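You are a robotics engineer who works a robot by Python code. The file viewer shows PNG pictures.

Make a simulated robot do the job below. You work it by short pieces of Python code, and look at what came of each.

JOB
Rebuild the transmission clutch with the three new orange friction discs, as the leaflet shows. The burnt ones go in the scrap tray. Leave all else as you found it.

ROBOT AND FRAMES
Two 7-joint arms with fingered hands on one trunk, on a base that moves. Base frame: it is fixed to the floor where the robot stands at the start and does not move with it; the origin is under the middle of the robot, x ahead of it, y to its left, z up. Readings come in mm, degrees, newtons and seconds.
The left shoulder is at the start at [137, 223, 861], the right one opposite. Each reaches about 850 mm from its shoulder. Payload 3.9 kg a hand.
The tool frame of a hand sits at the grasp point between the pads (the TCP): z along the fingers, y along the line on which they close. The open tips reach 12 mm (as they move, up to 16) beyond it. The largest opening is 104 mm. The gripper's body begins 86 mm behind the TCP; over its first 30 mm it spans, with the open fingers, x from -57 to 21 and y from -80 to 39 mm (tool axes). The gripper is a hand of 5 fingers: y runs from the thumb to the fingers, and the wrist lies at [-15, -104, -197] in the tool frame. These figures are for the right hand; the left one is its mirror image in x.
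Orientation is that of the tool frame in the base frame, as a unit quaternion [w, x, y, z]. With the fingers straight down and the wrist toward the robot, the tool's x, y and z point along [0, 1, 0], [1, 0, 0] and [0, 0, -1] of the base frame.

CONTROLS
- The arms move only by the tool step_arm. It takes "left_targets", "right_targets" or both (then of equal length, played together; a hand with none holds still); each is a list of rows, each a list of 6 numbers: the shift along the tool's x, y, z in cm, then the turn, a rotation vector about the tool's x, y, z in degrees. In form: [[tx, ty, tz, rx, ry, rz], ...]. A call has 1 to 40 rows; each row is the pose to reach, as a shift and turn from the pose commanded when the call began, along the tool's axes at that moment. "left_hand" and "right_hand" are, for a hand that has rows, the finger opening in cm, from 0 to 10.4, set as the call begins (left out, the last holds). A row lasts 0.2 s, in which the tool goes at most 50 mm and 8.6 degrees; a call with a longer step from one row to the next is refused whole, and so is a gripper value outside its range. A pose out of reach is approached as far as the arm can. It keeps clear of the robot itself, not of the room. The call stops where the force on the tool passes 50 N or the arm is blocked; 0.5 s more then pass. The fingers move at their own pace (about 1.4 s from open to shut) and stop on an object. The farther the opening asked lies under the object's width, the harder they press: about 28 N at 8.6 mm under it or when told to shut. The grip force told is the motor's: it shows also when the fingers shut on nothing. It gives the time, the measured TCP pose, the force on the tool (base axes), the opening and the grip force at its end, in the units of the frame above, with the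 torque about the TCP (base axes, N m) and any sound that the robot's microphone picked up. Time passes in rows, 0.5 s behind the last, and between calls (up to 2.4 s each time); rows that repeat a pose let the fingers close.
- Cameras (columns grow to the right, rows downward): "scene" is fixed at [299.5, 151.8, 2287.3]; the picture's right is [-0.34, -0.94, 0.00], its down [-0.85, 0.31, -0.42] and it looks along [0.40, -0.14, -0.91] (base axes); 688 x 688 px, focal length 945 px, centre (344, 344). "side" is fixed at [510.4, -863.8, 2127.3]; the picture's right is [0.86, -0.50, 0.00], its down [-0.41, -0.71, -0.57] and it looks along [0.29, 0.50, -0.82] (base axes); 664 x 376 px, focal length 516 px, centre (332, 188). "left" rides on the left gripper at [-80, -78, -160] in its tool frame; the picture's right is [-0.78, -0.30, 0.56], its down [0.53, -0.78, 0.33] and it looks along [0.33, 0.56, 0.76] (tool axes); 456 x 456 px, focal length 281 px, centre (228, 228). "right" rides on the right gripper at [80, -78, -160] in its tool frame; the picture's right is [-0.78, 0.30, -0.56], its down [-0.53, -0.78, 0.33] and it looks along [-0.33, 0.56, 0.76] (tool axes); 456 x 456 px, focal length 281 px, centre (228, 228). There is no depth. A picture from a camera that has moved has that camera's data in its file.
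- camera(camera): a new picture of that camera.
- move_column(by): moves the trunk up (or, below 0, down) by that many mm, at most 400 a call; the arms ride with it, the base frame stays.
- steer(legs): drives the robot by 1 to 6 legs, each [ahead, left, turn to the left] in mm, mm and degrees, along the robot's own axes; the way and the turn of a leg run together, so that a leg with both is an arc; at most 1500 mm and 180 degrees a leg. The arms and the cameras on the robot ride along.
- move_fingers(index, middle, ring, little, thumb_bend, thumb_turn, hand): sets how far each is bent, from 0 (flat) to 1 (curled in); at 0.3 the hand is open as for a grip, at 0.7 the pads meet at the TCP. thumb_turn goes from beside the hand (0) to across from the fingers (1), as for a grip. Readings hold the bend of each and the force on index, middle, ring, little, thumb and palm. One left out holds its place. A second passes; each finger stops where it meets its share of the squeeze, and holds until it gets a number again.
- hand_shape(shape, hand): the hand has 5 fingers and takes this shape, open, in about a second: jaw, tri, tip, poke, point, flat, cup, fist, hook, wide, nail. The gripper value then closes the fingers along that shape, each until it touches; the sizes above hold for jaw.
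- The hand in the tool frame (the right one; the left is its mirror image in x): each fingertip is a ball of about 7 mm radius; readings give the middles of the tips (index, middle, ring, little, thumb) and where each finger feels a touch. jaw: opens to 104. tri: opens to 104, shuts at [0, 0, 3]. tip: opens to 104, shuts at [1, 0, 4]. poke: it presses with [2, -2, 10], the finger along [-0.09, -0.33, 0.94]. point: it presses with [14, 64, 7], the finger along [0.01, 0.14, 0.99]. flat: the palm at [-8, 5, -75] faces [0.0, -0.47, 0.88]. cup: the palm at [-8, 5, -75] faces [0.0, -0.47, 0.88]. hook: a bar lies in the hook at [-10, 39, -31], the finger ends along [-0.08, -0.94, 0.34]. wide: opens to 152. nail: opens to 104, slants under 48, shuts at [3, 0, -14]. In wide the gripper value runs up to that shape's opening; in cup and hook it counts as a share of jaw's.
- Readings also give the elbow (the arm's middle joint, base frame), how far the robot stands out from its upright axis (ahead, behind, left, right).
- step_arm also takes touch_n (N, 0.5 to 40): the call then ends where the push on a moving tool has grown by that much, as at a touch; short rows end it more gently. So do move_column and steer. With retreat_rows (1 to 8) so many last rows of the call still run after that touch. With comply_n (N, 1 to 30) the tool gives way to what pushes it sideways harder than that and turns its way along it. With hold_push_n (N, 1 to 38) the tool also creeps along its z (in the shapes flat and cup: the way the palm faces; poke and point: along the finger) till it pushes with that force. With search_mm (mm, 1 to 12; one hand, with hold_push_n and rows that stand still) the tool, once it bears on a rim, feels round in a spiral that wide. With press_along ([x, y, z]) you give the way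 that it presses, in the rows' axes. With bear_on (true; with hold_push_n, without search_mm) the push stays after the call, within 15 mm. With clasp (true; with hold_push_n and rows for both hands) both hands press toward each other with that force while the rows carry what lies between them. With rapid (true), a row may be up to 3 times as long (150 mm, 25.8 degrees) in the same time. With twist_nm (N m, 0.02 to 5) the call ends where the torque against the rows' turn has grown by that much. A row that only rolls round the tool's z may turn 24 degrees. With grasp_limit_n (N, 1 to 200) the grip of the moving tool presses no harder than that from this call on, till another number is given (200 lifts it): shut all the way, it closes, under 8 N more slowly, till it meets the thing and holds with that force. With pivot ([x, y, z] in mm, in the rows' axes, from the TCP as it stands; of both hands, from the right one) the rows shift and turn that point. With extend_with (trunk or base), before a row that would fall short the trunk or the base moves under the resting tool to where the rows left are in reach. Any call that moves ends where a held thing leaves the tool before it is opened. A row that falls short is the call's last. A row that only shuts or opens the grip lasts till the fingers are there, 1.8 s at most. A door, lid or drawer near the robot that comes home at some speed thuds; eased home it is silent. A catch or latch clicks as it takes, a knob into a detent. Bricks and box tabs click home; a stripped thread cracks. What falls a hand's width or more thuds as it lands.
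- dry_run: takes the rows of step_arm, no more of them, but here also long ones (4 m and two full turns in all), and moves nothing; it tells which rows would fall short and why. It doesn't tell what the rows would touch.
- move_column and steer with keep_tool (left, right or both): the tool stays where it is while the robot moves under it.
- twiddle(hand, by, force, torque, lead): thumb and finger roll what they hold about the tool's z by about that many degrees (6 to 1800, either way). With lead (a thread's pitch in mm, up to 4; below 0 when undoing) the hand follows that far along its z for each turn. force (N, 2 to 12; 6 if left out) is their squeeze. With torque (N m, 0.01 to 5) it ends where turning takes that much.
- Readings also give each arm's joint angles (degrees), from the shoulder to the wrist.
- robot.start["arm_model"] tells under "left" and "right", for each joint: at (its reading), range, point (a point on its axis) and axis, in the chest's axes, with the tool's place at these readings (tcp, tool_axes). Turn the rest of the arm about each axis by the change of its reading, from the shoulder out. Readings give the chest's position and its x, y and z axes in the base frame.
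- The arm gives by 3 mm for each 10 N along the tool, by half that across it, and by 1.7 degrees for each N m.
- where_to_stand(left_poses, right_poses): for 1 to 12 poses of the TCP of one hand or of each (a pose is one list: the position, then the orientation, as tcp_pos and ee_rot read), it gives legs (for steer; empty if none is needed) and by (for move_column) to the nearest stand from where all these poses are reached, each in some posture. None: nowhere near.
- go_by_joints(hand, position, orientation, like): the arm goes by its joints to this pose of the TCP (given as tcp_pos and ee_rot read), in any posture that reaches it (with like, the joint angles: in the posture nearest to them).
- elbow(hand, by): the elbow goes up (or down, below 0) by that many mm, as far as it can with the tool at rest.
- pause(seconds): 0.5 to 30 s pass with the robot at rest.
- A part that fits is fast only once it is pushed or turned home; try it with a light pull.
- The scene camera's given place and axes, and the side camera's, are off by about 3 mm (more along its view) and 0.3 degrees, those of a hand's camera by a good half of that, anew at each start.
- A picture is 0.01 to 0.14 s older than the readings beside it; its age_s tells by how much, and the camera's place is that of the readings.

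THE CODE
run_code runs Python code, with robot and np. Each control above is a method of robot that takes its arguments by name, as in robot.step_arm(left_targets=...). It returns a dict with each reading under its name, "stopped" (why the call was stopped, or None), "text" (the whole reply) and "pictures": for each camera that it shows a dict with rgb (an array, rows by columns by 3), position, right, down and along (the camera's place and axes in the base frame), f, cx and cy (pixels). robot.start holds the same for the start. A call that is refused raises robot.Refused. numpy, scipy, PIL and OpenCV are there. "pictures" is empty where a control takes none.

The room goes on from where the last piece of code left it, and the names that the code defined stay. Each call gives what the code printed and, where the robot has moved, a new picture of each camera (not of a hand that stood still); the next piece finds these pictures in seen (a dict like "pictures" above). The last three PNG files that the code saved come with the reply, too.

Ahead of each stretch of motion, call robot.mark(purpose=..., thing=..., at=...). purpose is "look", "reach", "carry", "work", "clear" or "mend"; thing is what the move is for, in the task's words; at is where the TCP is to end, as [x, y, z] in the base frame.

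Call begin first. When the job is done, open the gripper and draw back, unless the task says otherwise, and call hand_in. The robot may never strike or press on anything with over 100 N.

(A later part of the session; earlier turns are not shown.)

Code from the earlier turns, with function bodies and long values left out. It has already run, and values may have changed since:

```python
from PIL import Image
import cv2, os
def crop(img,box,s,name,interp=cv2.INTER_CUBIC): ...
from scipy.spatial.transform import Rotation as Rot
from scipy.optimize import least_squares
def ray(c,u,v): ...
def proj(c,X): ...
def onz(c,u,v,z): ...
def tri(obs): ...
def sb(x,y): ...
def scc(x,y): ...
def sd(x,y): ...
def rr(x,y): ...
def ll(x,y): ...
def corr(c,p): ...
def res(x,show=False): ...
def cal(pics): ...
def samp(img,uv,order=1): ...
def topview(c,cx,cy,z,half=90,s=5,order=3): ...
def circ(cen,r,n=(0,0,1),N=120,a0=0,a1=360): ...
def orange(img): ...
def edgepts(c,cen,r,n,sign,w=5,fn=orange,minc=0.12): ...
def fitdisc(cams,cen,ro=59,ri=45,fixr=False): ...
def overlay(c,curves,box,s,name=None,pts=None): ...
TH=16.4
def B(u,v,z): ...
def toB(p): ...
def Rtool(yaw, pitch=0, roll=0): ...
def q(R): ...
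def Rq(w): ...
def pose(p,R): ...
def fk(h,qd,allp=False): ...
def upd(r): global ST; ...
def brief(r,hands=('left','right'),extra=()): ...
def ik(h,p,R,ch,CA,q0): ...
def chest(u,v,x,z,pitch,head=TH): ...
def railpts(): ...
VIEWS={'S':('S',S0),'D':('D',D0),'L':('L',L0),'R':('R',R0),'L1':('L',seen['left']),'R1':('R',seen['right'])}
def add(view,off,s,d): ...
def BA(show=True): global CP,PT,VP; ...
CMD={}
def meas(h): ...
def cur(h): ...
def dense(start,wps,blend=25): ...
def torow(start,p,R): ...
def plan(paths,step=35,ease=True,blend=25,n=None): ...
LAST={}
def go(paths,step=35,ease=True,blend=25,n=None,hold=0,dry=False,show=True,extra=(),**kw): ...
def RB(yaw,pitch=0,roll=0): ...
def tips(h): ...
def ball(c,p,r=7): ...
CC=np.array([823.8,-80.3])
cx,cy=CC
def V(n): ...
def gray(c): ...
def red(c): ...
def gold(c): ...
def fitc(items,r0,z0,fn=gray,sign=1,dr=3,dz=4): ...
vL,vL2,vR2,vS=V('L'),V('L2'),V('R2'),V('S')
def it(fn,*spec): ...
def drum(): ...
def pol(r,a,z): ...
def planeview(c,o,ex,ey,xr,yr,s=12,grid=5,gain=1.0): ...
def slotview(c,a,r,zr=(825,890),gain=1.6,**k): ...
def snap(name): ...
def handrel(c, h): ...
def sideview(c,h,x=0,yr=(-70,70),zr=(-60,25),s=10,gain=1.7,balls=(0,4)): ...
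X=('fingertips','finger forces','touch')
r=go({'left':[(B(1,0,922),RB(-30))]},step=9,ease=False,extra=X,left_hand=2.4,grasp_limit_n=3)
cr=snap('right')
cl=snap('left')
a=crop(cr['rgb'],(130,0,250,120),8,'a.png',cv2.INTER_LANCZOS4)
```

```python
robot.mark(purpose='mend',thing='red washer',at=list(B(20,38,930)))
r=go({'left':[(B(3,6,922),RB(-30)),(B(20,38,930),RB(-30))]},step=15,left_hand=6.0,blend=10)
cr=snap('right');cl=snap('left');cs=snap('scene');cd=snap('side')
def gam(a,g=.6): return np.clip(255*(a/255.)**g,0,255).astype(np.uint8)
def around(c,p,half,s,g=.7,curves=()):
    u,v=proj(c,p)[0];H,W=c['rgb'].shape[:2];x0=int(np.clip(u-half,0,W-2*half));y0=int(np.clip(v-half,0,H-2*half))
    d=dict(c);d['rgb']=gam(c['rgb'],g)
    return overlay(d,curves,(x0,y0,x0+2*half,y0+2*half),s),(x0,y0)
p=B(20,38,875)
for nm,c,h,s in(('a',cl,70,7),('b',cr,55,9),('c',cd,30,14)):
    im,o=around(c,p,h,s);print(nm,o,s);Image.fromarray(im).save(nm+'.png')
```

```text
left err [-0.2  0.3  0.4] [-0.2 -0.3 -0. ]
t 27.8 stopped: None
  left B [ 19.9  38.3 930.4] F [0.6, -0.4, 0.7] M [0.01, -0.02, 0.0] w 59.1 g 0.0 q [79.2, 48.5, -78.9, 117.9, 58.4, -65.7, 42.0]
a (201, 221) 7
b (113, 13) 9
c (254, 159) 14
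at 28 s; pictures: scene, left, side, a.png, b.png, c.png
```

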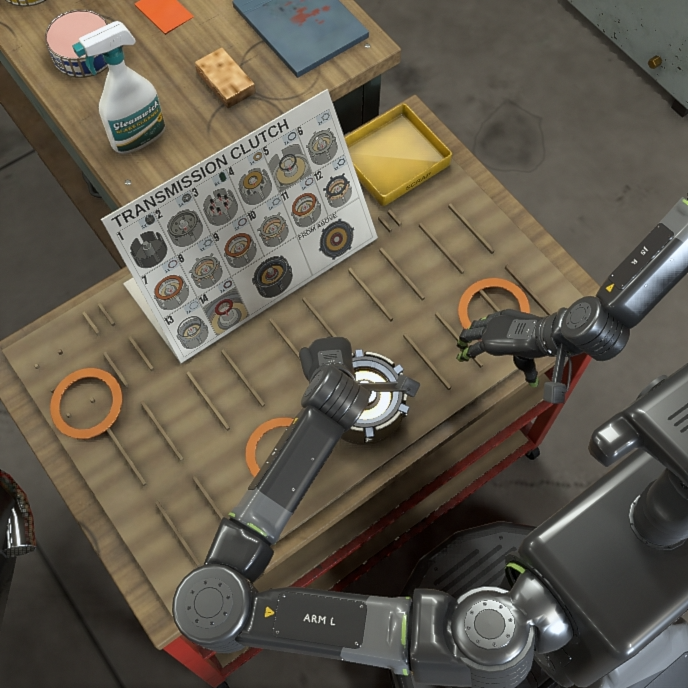

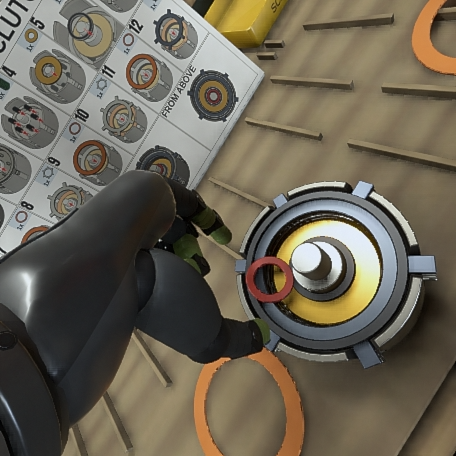

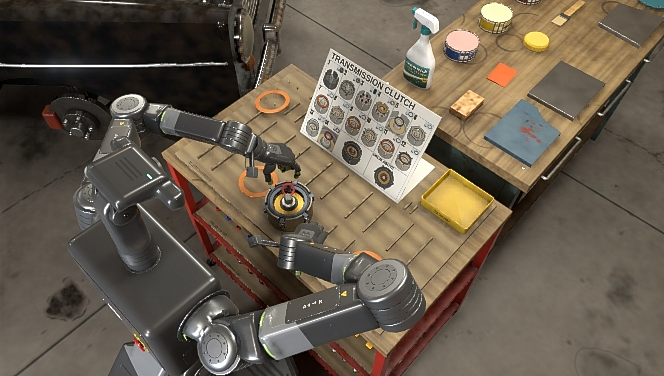

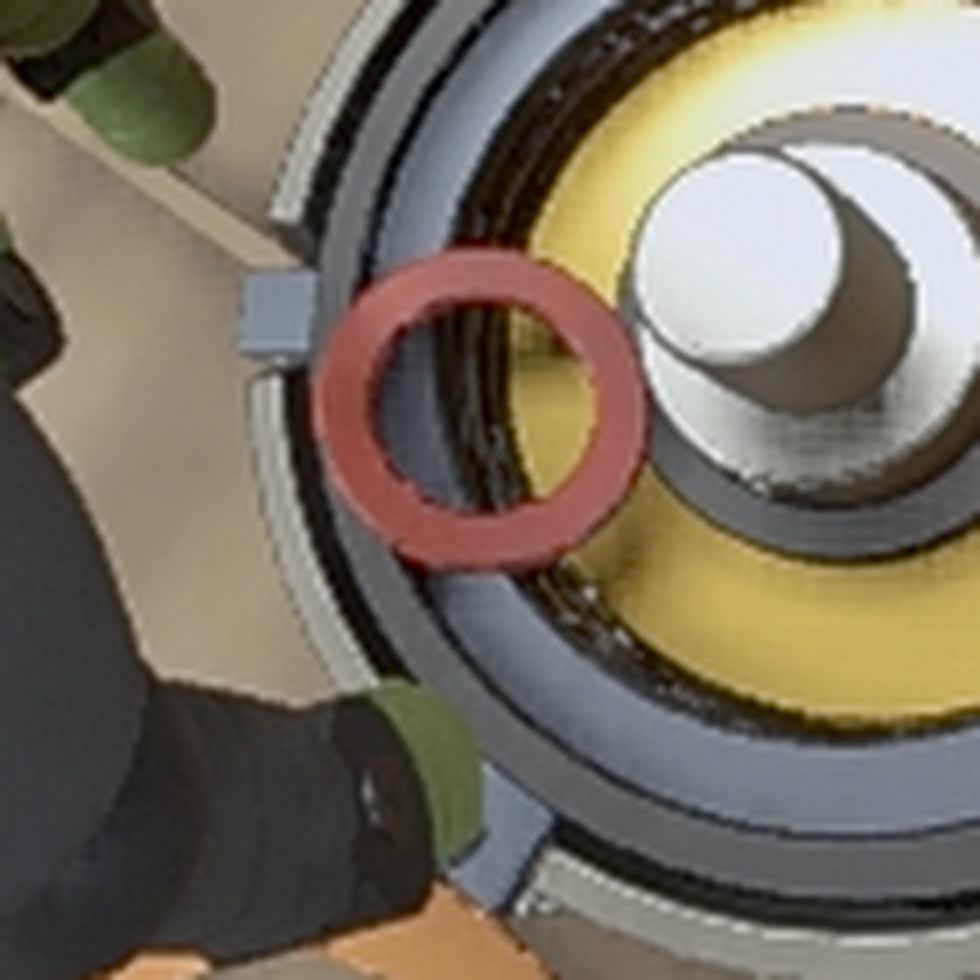

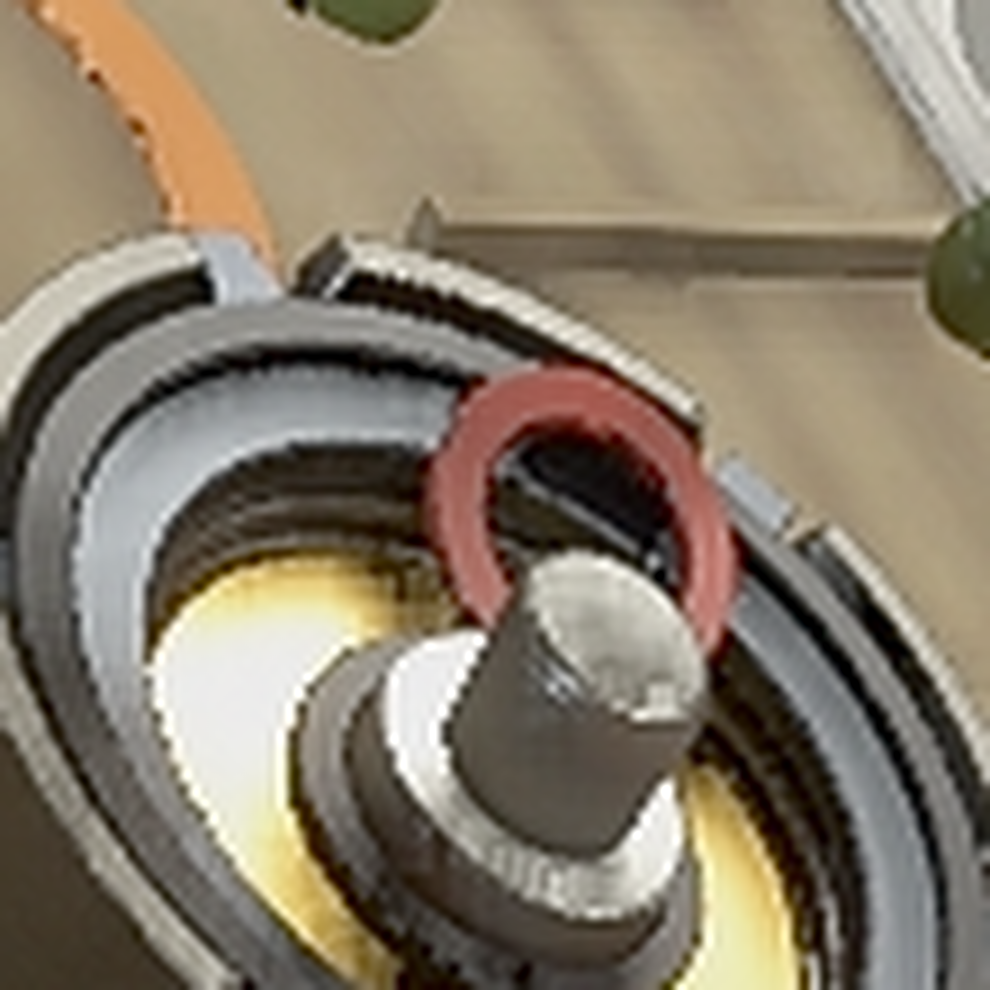

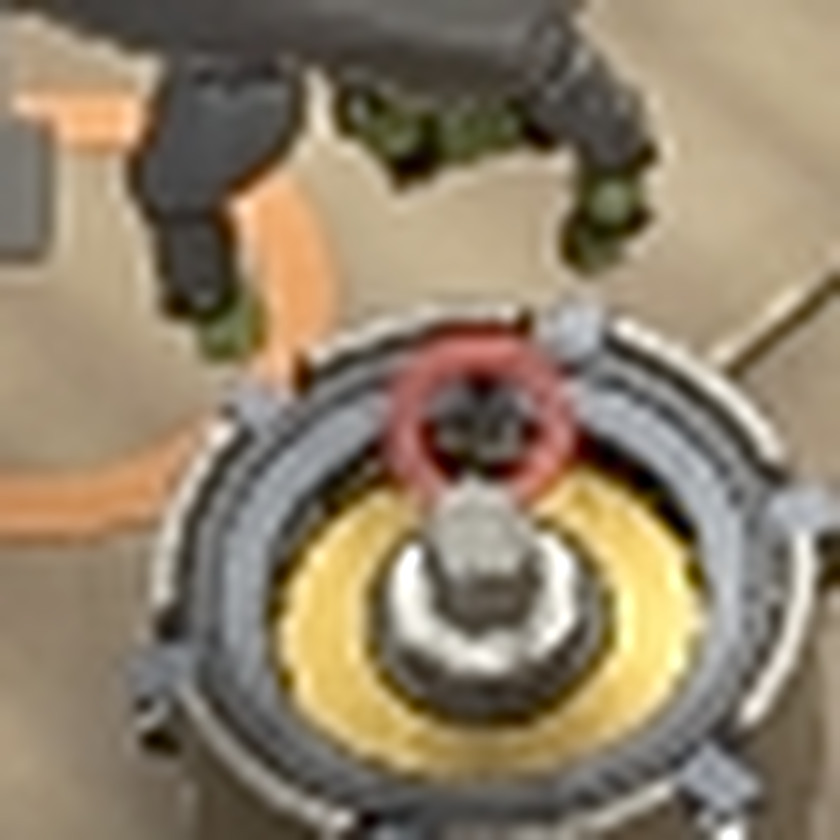

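```python
def redm(img):
    f=img.astype(float);return (f[...,0]-f[...,1])/(f.sum(-1)+30)*2 - 2*np.clip((f[...,1]-f[...,2])/(f.sum(-1)+30),0,1)
def fitring(cams,cen,n,ro,ri,fn,w=3,fixr=True,minc=.12,its=4):
    n=np.array(n,float);x=np.r_[cen,n[:2]/n[2],ro,ri]
    for it_ in range(its):
        n=np.r_[x[3:5],1]
        E=[(c,edgepts(c,x[:3],x[5],n,1,w,fn,minc),edgepts(c,x[:3],x[6],n,-1,w,fn,minc)) for c in cams]
        def f(x):
            n=np.r_[x[3:5],1];r=[]
            for c,eo,ei in E:
                for e,rad in((eo,x[5]),(ei,x[6])):
                    if len(e)==0: continue
                    d=np.array(c['along'])+(e[:,:1]-c['cx'])/c['f']*np.array(c['right'])+(e[:,1:]-c['cy'])/c['f']*np.array(c['down']);o=c['position']
                    Xp=o+d*(((x[:3]-o)@n)/(d@n))[:,None]; r+=list(np.linalg.norm(Xp-x[:3],axis=1)-rad)
            if fixr: r+=[(x[5]-ro)*10,(x[6]-ri)*10]
            return np.array(r)
        s=least_squares(f,x,loss='soft_l1',f_scale=.4);x=s.x
    n=np.r_[x[3:5],1];n/=np.linalg.norm(n)
    print('centre B',toB(x[:3]).round(1),'tilt',round(np.degrees(np.arccos(n[2])),1),'normal leans to',round(np.degrees(np.arctan2(n[1],n[0]))-TH,1),'r',x[5:].round(1),'rms',round(np.std(s.fun),2),[(len(a),len(b)) for _,a,b in E])
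    return x[:3],n
c0,e=tri([(cl,201+482/7,221+405/7),(cr,113+582/9,13+530/9),(cd,254+483/14,159+425/14)]);print(toB(c0),e)
n0=np.r_[-np.tan(np.radians(33))*np.array([np.cos(np.radians(48+TH)),np.sin(np.radians(48+TH))]),1]
wc,wn=fitring([cl,cr],c0,n0,20.2,13,redm,fixr=False)
cur_=[circ(wc,20.2,wn),circ(wc,13,wn),circ((cx,cy,875.3),46.5),circ((cx,cy,879.5),56),circ((cx,cy,897),12)]
a,_=around(cl,wc,50,7,curves=cur_);b,_=around(cr,wc,35,10,curves=cur_);Image.fromarray(np.hstack([a,b])).save('a.png')
```

```text
[ 25.96316482  29.93326797 878.20759243] [array([-0.7, -0.6]), array([0.2, 0.7]), array([-0.4,  0. ])]
centre B [ 25.2  30.  878.4] tilt 26.1 normal leans to -144.2 r [20.2 11.7] rms 0.92 [(90, 90), (65, 65)]
at 28 s; pictures: a.png
```

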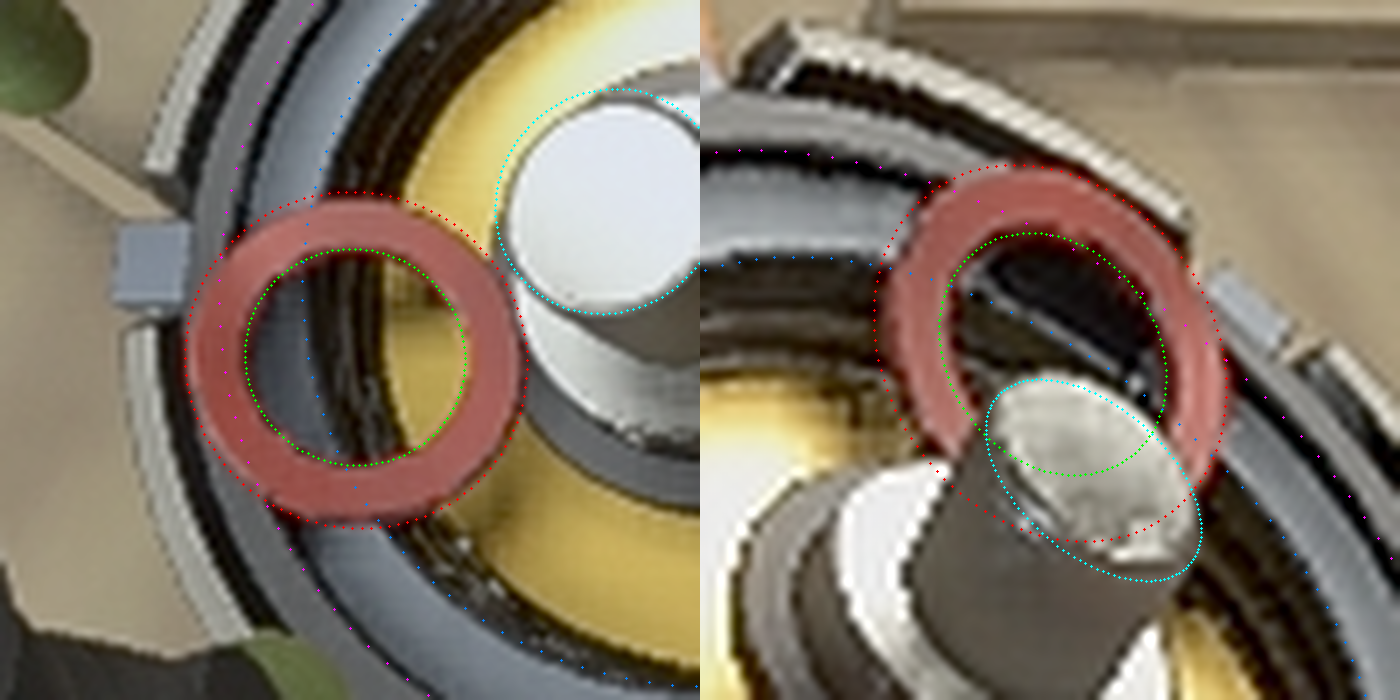

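```python
def toolof(c,h):
    s=-1 if h=='left' else 1
    Ct=np.array([[-.78,.30*s,-.56*s],[-.53*s,-.78,.33],[-.33*s,.56,.76]]).T
    U,_,Vt=np.linalg.svd(Ct);Ct=U@Vt
    R=Rot.from_matrix(np.array([c['right'],c['down'],c['along']]).T@Ct.T)
    return np.array(c['position'])-R.apply([80*s,-78,-160]),R
p2,R2_=toolof(VIEWS['L2'][1],'left');print(toB(p2))
def rel(c,p,R):
    d=dict(c);Ri=R.inv();d['position']=Ri.apply(c['position']-p)
    for k in('right','down','along'): d[k]=Ri.apply(c[k])
    return d
im=planeview(rel(vR2,p2,R2_),[-1.5,0,0],[0,1,0],[0,0,-1],(-70,70),(-10,50),s=11,grid=10,gain=2)
for t in([30.6,-13.8],[-32.2,-14.4]): cv2.circle(im,(int((t[0]+70)*11),int((t[1]+50)*11)),66,(255,0,255),1)
Image.fromarray(im).save('a.png')
```

```text
[  3.80060107  -1.47994176 936.69653153]
at 28 s; pictures: a.png
```

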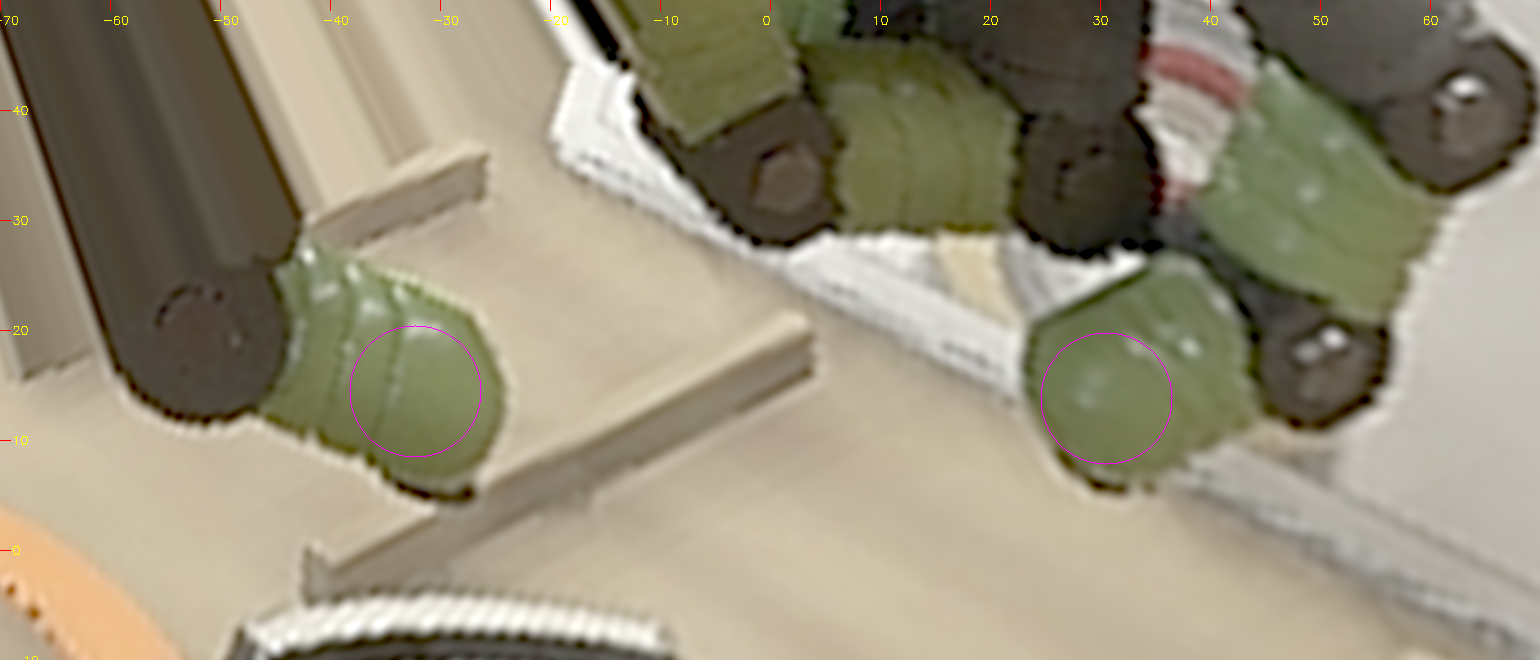

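```python
Rw=RB(-46,0,24)
nw=-Rw.apply([0,0,1]);print(toB(np.r_[CC+nw[:2],nw[2]]))
wu=B(25.6,30.3,878.0)-3*nw   # underside centre
def tcp_for(pt,R,tool): return np.array(pt)-R.apply(tool)
NT=[-1.4,-0.8,-5]
pw=tcp_for(wu+9*nw,Rw,NT)
path={'left':[(pw+22*nw,Rw),(pw,Rw)]}
go(path,dry=True)
robot.mark(purpose='mend',thing='red washer',at=list(pw))
r=upd(robot.hand_shape(shape='nail',hand='left'))
r=go({'left':[(pw+28*nw,Rw)]},step=30,left_hand=4.7,hold=1,extra=('fingertips',))
r=go({'left':[(pw,Rw)]},step=8,touch_n=3,extra=X)
cr=snap('right');cl=snap('left')
Image.fromarray(sideview(cr,'left',zr=(-45,25))).save('a.png')
t=tips('left');a,_=around(cl,wc,70,7,curves=[circ(wc,20.2,wn),ball(cl,t[0],6),ball(cl,t[4],6)]);Image.fromarray(a).save('b.png')
```

```text
[-0.29258186 -0.28254301  0.91354546]
every row is in reach
left fingertips at the last pose, as now bent (base frame): [[874.0, -60.0, 877.0], [832.0, -52.0, 926.0], [835.0, -40.0, 942.0], [838.0, -33.0, 952.0], [809.0, -24.0, 878.0]]
left err [ 0.2 -0.4  2.2] [ 0.1 -0.1 -0.3]
t 30.8 stopped: None
  left B [ 18.7  22.  907.3] F [0.8, 0.5, 0.0] M [0.01, 0.02, -0.02] w 44.4 g 0.0 q [80.7, 41.9, -88.9, 123.1, 38.1, -71.1, 33.9]
    fingertips [[-0.8, 29.5, -13.2], [8.6, -4.4, -47.4], [25.2, -6.6, -56.3], [35.7, -8.8, -61.6], [-0.9, -29.8, -13.5]]
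left err [-0.1  0.5 -0.9] [-0.1 -0.2 -0.2]
t 32.5 stopped: None
  left B [ 26.8  30.9 878.6] F [0.6, -0.5, 0.3] M [0.03, 0.01, 0.03] w 46.7 g 0.1 q [77.6, 42.7, -90.1, 120.4, 34.8, -67.4, 33.0]
    fingertips [[-0.8, 29.5, -13.2], [8.3, -3.4, -46.7], [25.2, -6.6, -56.3], [35.7, -8.8, -61.6], [-1.3, -30.3, -14.3]]
    finger forces [0.0, 0.0, 0.0, 0.1, 0.0, 0.1]
    touch None
at 32 s; pictures: scene, left, side, a.png, b.png
```

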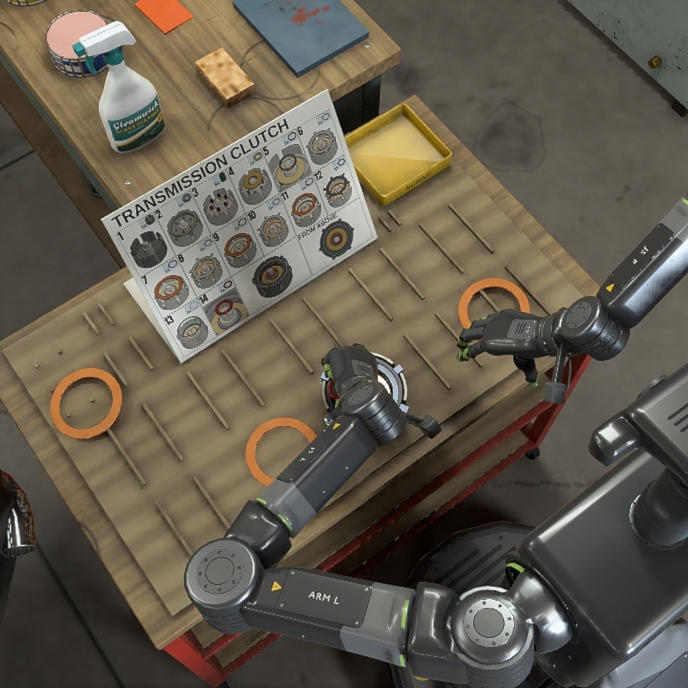

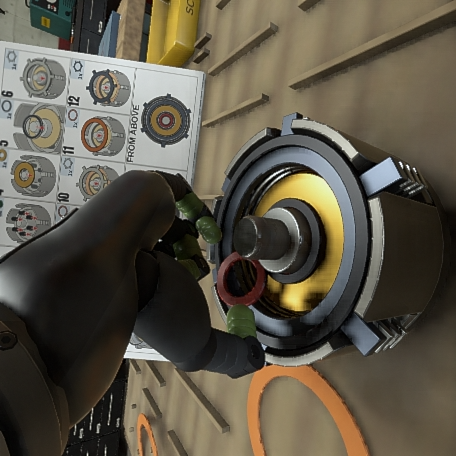

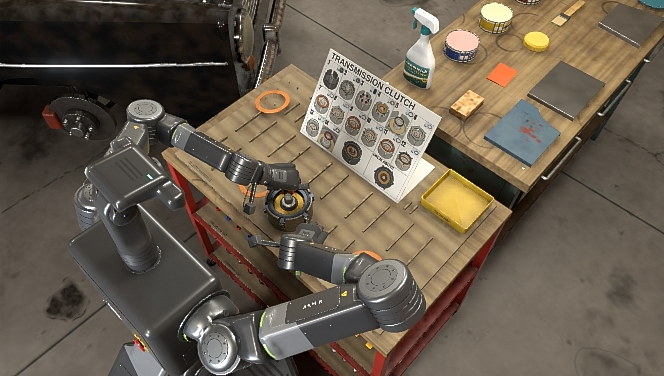

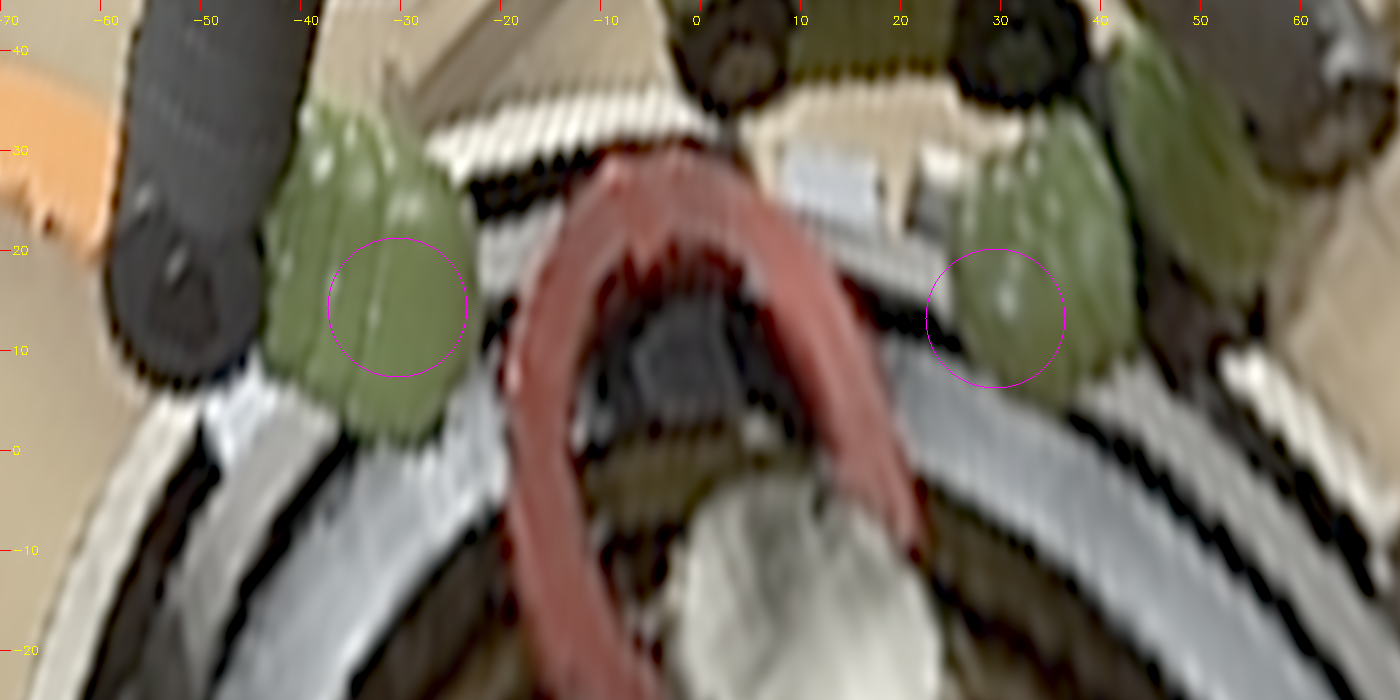

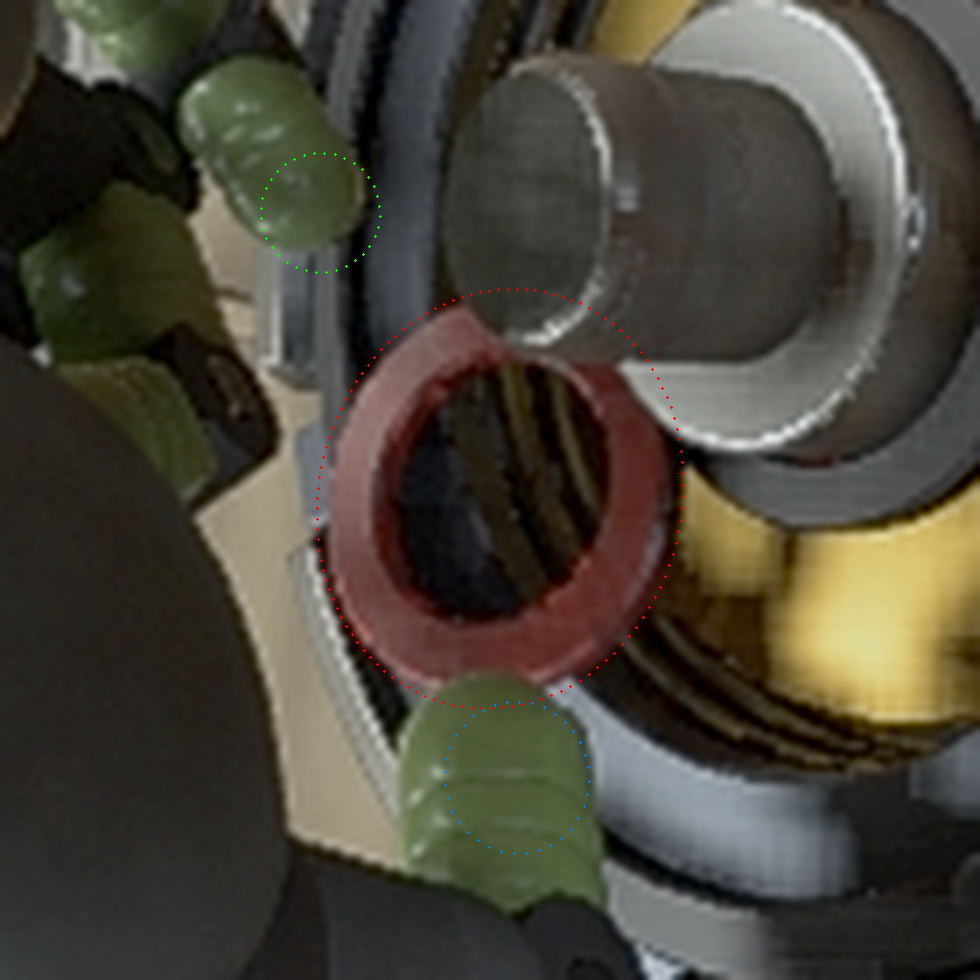

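```python
def still(h,n,show=True,extra=X,**kw):
    r=upd(robot.step_arm(**{h+'_targets':[[0,0,0,0,0,0]]*n},**kw))
    if r['stopped'] is not None or 'hold_push_n' in kw: CMD.pop(h,None)
    if show: brief(r,[h],extra+('mean force',))
    snd=[l for l in r['text'].split('\n') if 'sound' in l or 'heard' in l]
    if snd: print(snd)
    LAST['r']=r
    return r
robot.mark(purpose='mend',thing='red washer',at=list(pw-8*nw))
r=still('left',6,hold_push_n=3)
p,R=meas('left');print('nails over underside',(p+R.apply(NT)-wu)@nw, R.inv().apply(wu-p))
cr=snap('right');cl=snap('left')
Image.fromarray(sideview(cr,'left',zr=(-45,25))).save('a.png')
t=tips('left');a,_=around(cl,wc,70,7,curves=[]);Image.fromarray(a).save('b.png')
```

```text
t 34.0 stopped: None
  left B [ 28.9  32.8 873.8] F [-0.7, -1.0, 0.5] M [0.01, 0.01, 0.0] w 46.7 g 0.1 q [76.8, 42.9, -90.3, 119.6, 34.1, -66.3, 32.7]
    fingertips [[-0.8, 29.5, -13.2], [8.3, -3.4, -46.7], [25.2, -6.6, -56.3], [35.7, -8.8, -61.6], [-1.3, -30.3, -14.3]]
    finger forces [0.1, 0.0, 0.0, 0.1, 0.0, 0.0]
    touch None
    mean force [0.14, -0.05, 0.0]
nails over underside 2.4882440842236746 [-2.04251392 -0.52404889 -2.51091743]
at 34 s; pictures: scene, left, side, a.png, b.png
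```

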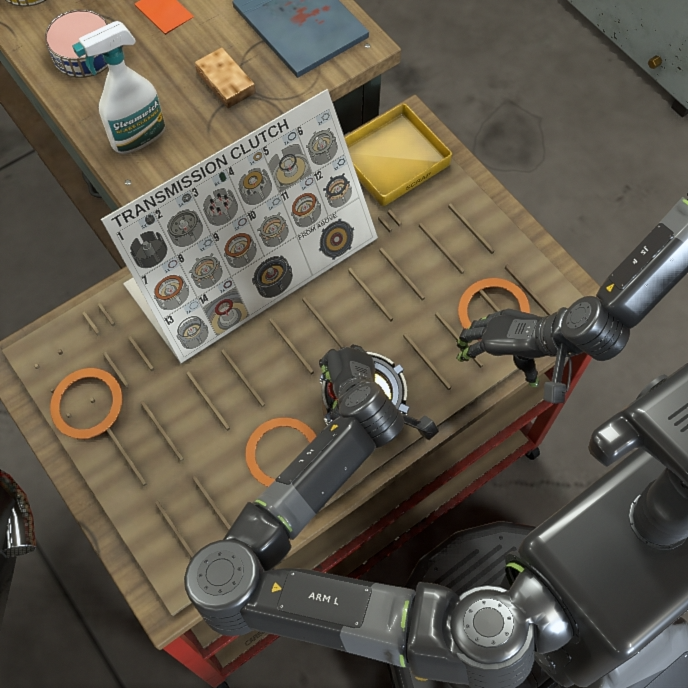

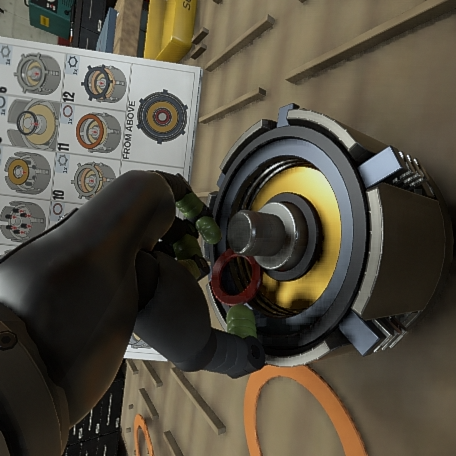

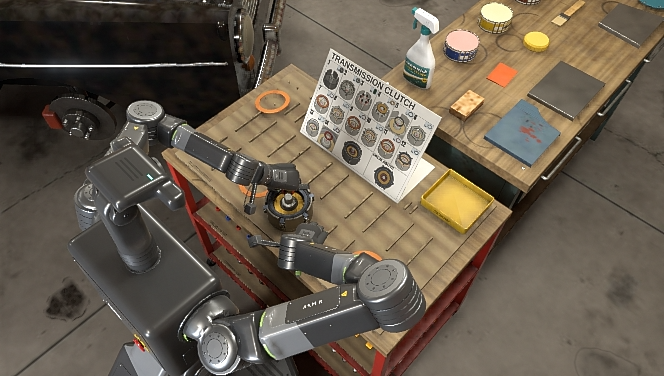

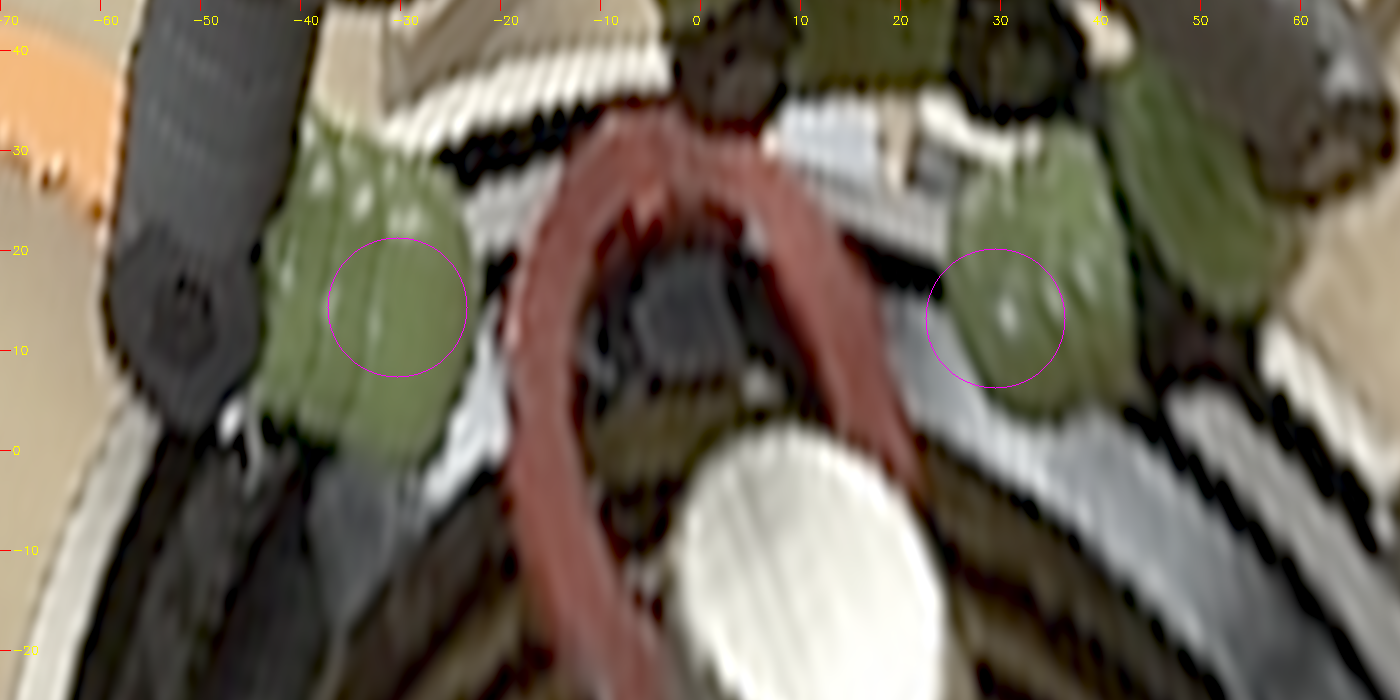

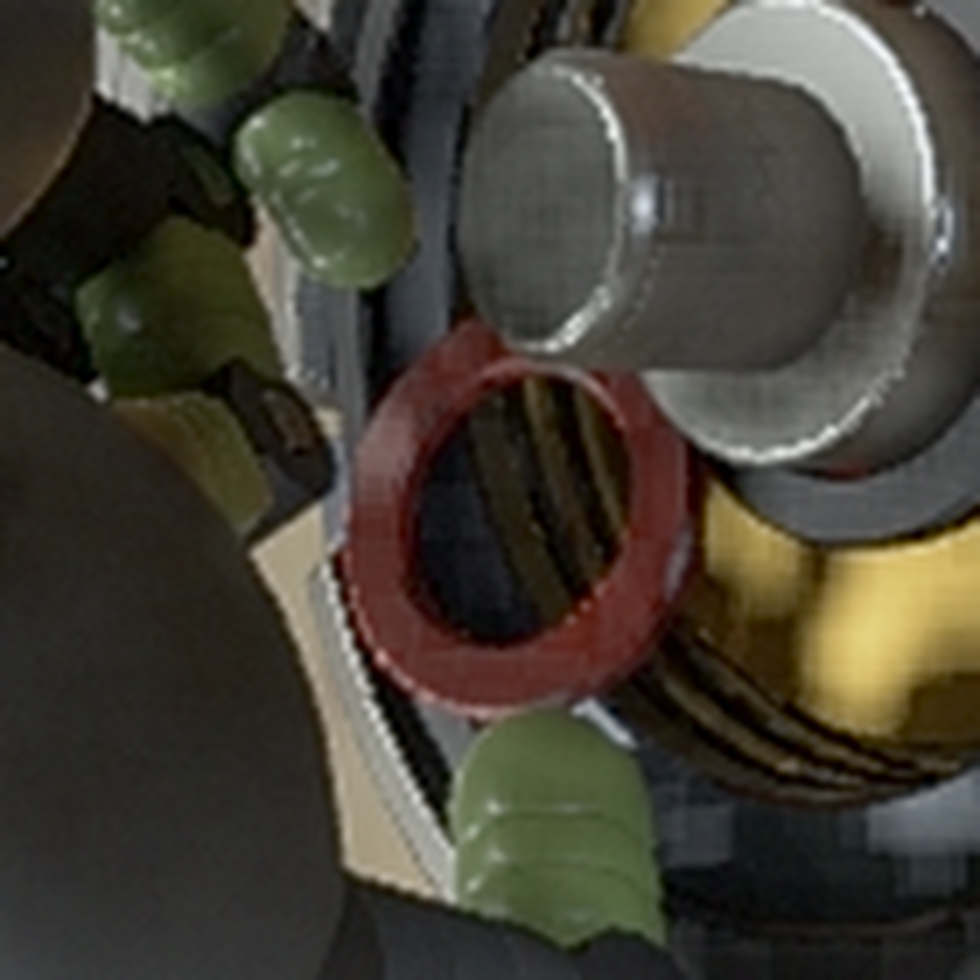

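```python
r=still('left',7,hold_push_n=3)
p,R=meas('left');print('nails over underside',(p+R.apply(NT)-wu)@nw, R.inv().apply(wu-p))
cr=snap('right');cl=snap('left')
Image.fromarray(sideview(cr,'left',zr=(-45,25))).save('a.png')
t=tips('left');a,_=around(cl,wc,70,7,curves=[]);Image.fromarray(a).save('b.png')
```

```text
t 35.6 stopped: None
  left B [ 29.3  32.5 871. ] F [1.8, -0.9, 3.3] M [0.07, 0.05, 0.05] w 46.8 g 0.0 q [76.7, 42.6, -90.4, 119.3, 34.0, -66.5, 32.7]
    fingertips [[-0.8, 29.5, -13.2], [8.3, -3.4, -46.7], [25.2, -6.6, -56.3], [35.7, -8.8, -61.6], [-0.9, -30.9, -15.0]]
    finger forces [0.0, 0.1, 0.0, 0.0, 2.9, 0.0]
    touch [None, None, None, None, [3.0, -34.0, -6.5]]
    mean force [0.03, -1.04, 2.18]
nails over underside -0.07618987031621652 [-0.91917729 -0.99041071 -5.07496972]
at 36 s; pictures: scene, side, a.png, b.png
```

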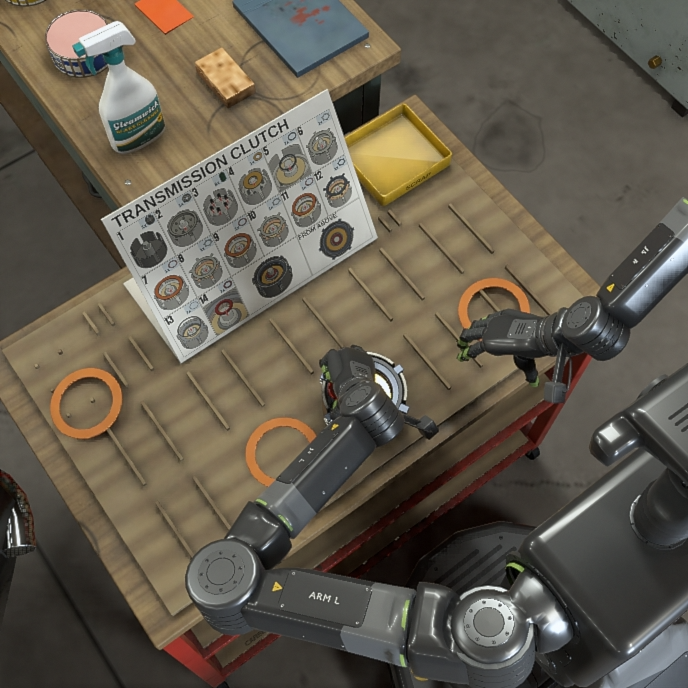

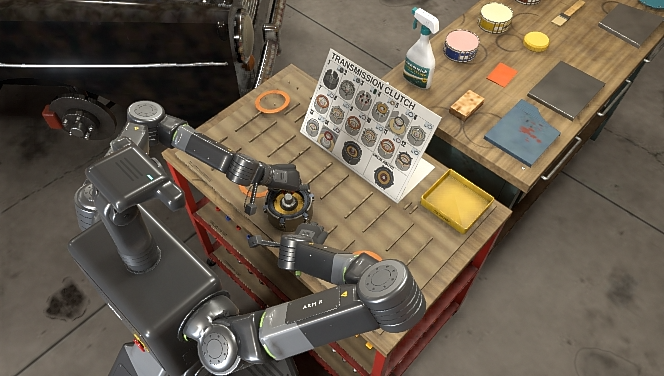

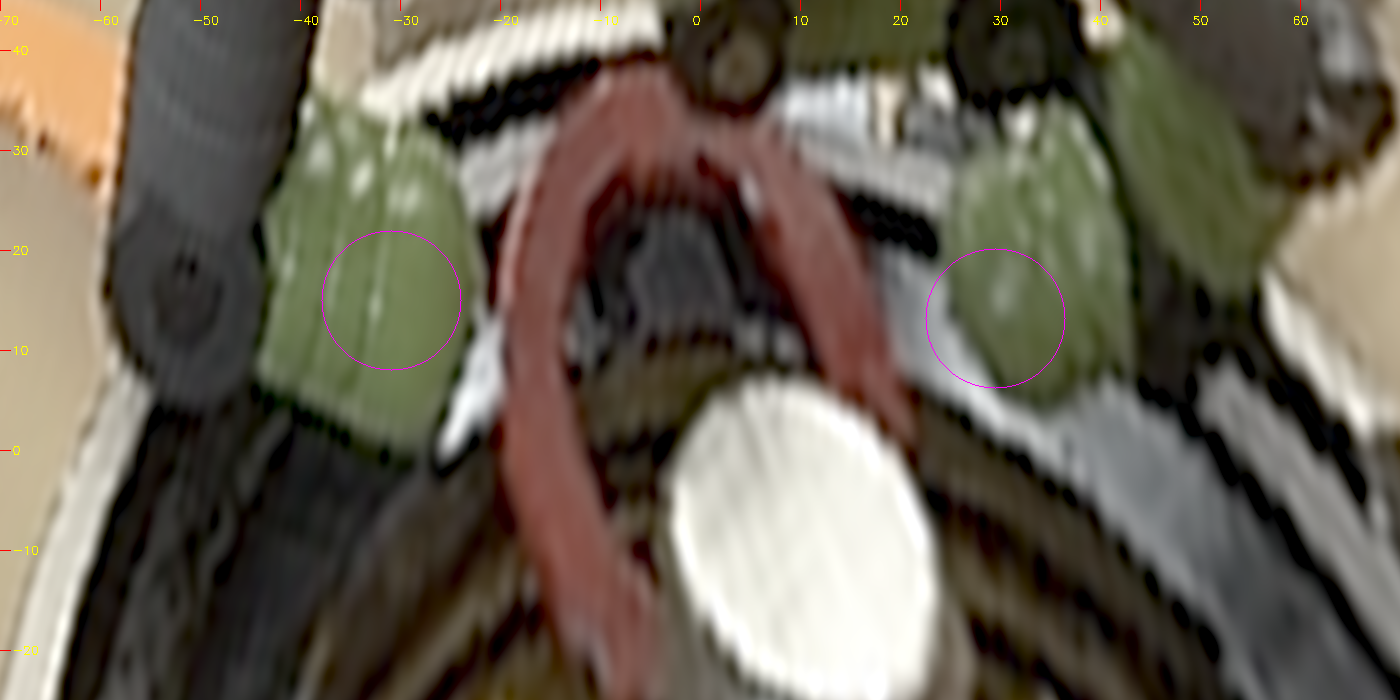

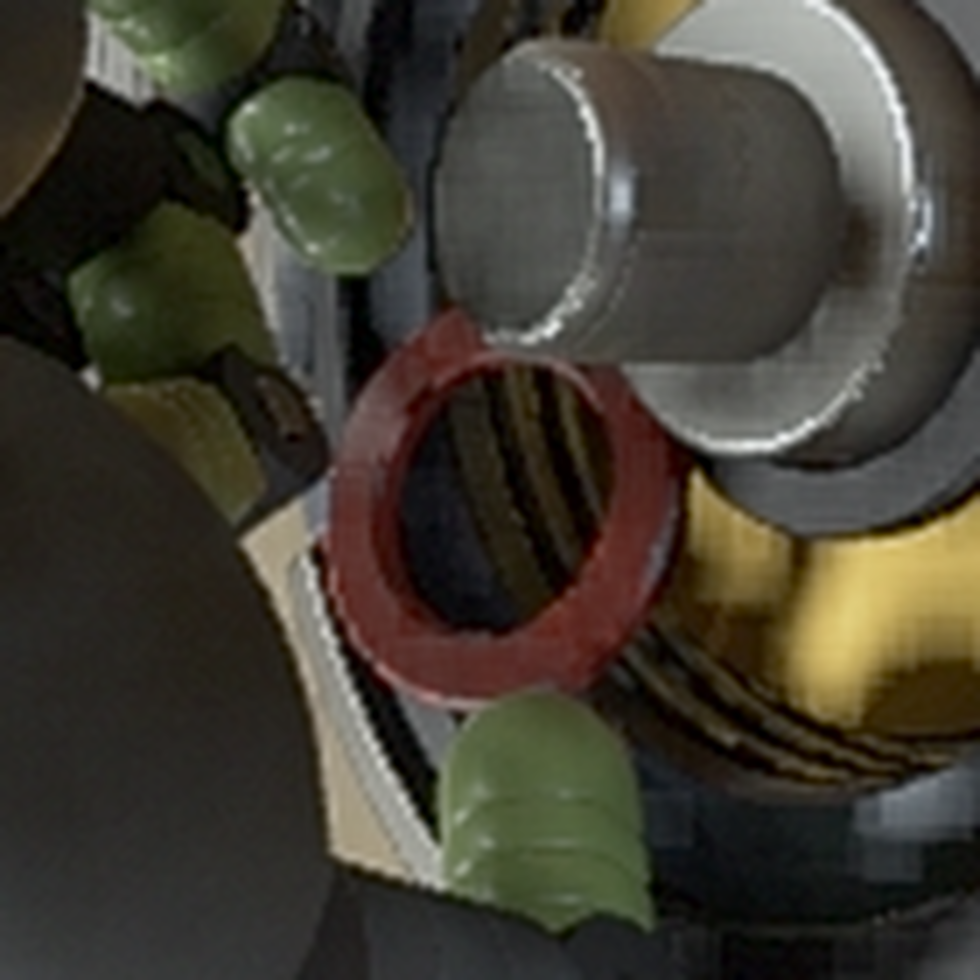

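```python
wc2,wn2=fitring([cl,cr],wc,wn,19.5,12.5,redm,w=2.5,fixr=False,minc=.1)
p,R=meas('left');print(R.inv().apply(wc2-p),R.inv().apply(wn2))
d=handrel(cl,'left')
ims=[]
for z in(-8,-11):
    im=planeview(d,[0,0,z],[1,0,0],[0,-1,0],(-30,30),(-40,40),s=10,grid=10,gain=1.6);cv2.circle(im,(300-10,400-8),190,(0,255,0),1);ims.append(im)
Image.fromarray(np.hstack(ims)).save('a.png')
```

```text
centre B [ 27.1  30.7 876.4] tilt 23.9 normal leans to -131.4 r [20.9 11.6] rms 0.79 [(70, 88), (64, 62)]
[-0.35168163 -0.23934047 -6.04457716] [ 0.00429516  0.03069981 -0.99951942]
at 36 s; pictures: a.png
```

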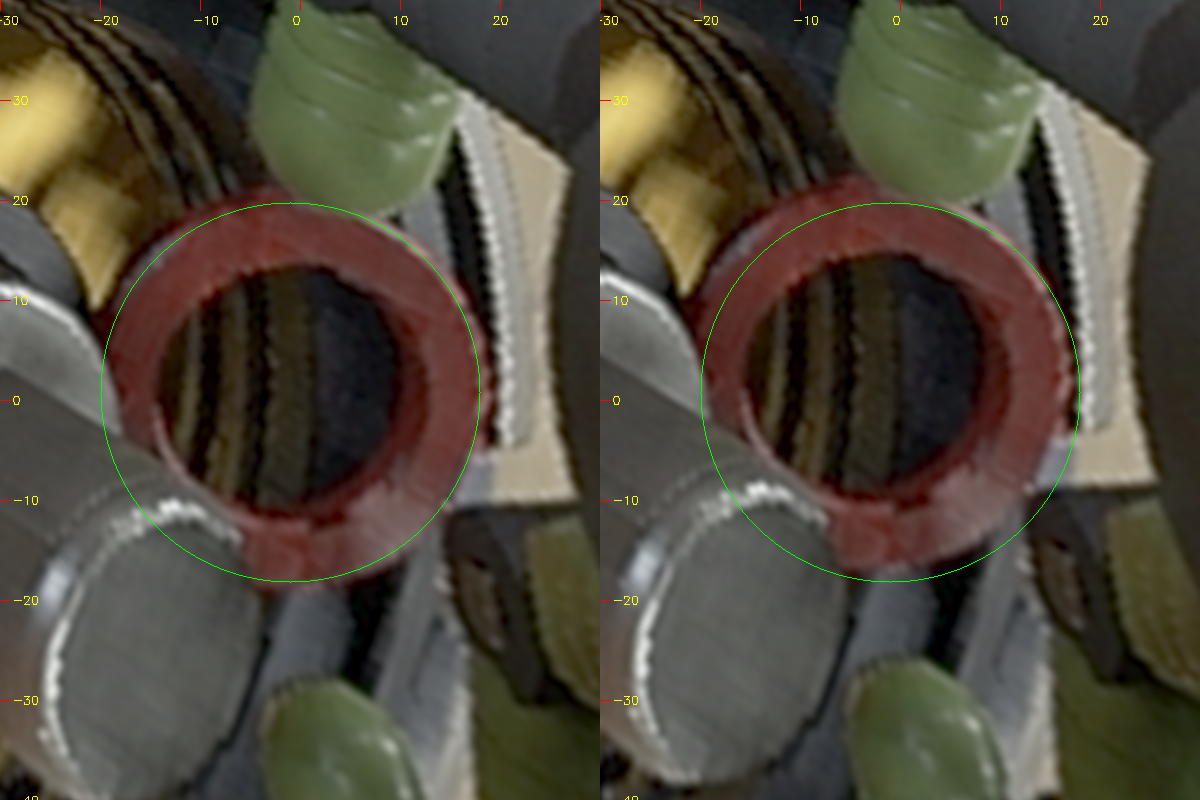

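```python
r=still('left',6,hold_push_n=4,left_hand=4.05,grasp_limit_n=5)
p,R=meas('left');print(R.inv().apply(wu-p))
r=still('left',4,hold_push_n=3,left_hand=0,grasp_limit_n=5)
cr=snap('right');cl=snap('left')
Image.fromarray(sideview(cr,'left',zr=(-45,25))).save('a.png')
t=tips('left');a,_=around(cl,wc,70,7,curves=[]);Image.fromarray(a).save('b.png')
```

```text
t 37.4 stopped: None
  left B [ 32.2  32.2 869.9] F [3.0, -1.8, 4.6] M [0.09, 0.17, 0.03] w 41.8 g 0.1 q [76.6, 42.5, -90.4, 118.9, 34.1, -66.2, 32.4]
    fingertips [[-1.3, 27.0, -14.0], [8.3, -3.4, -46.7], [25.2, -6.6, -56.3], [35.7, -8.8, -61.6], [-1.4, -28.2, -15.2]]
    finger forces [0.0, 0.0, 0.0, 0.1, 4.9, 0.0]
    touch [None, None, None, None, [-1.0, -39.9, -10.1]]
    mean force [1.58, -0.98, 2.98]
[-2.26930542 -3.20474257 -6.87519201]
t 39.4 stopped: None
  left B [ 30.6  33.7 869.8] F [0.5, -1.1, 1.6] M [0.02, -0.01, 0.03] w 17.1 g 4.1 q [76.4, 42.8, -90.3, 119.1, 33.8, -66.0, 32.5]
    fingertips [[-3.4, 12.0, -16.2], [9.1, -3.1, -56.7], [25.4, -6.6, -63.8], [36.3, -5.6, -68.9], [-3.1, -17.7, -16.0]]
    finger forces [0.8, 0.0, 0.0, 0.1, 0.6, 0.0]
    touch [[-2.4, 18.4, -9.1], None, None, None, [-3.8, -39.9, -12.1]]
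    mean force [-0.88, 0.19, 2.3]
at 39 s; pictures: scene, left, side, a.png, b.png
```

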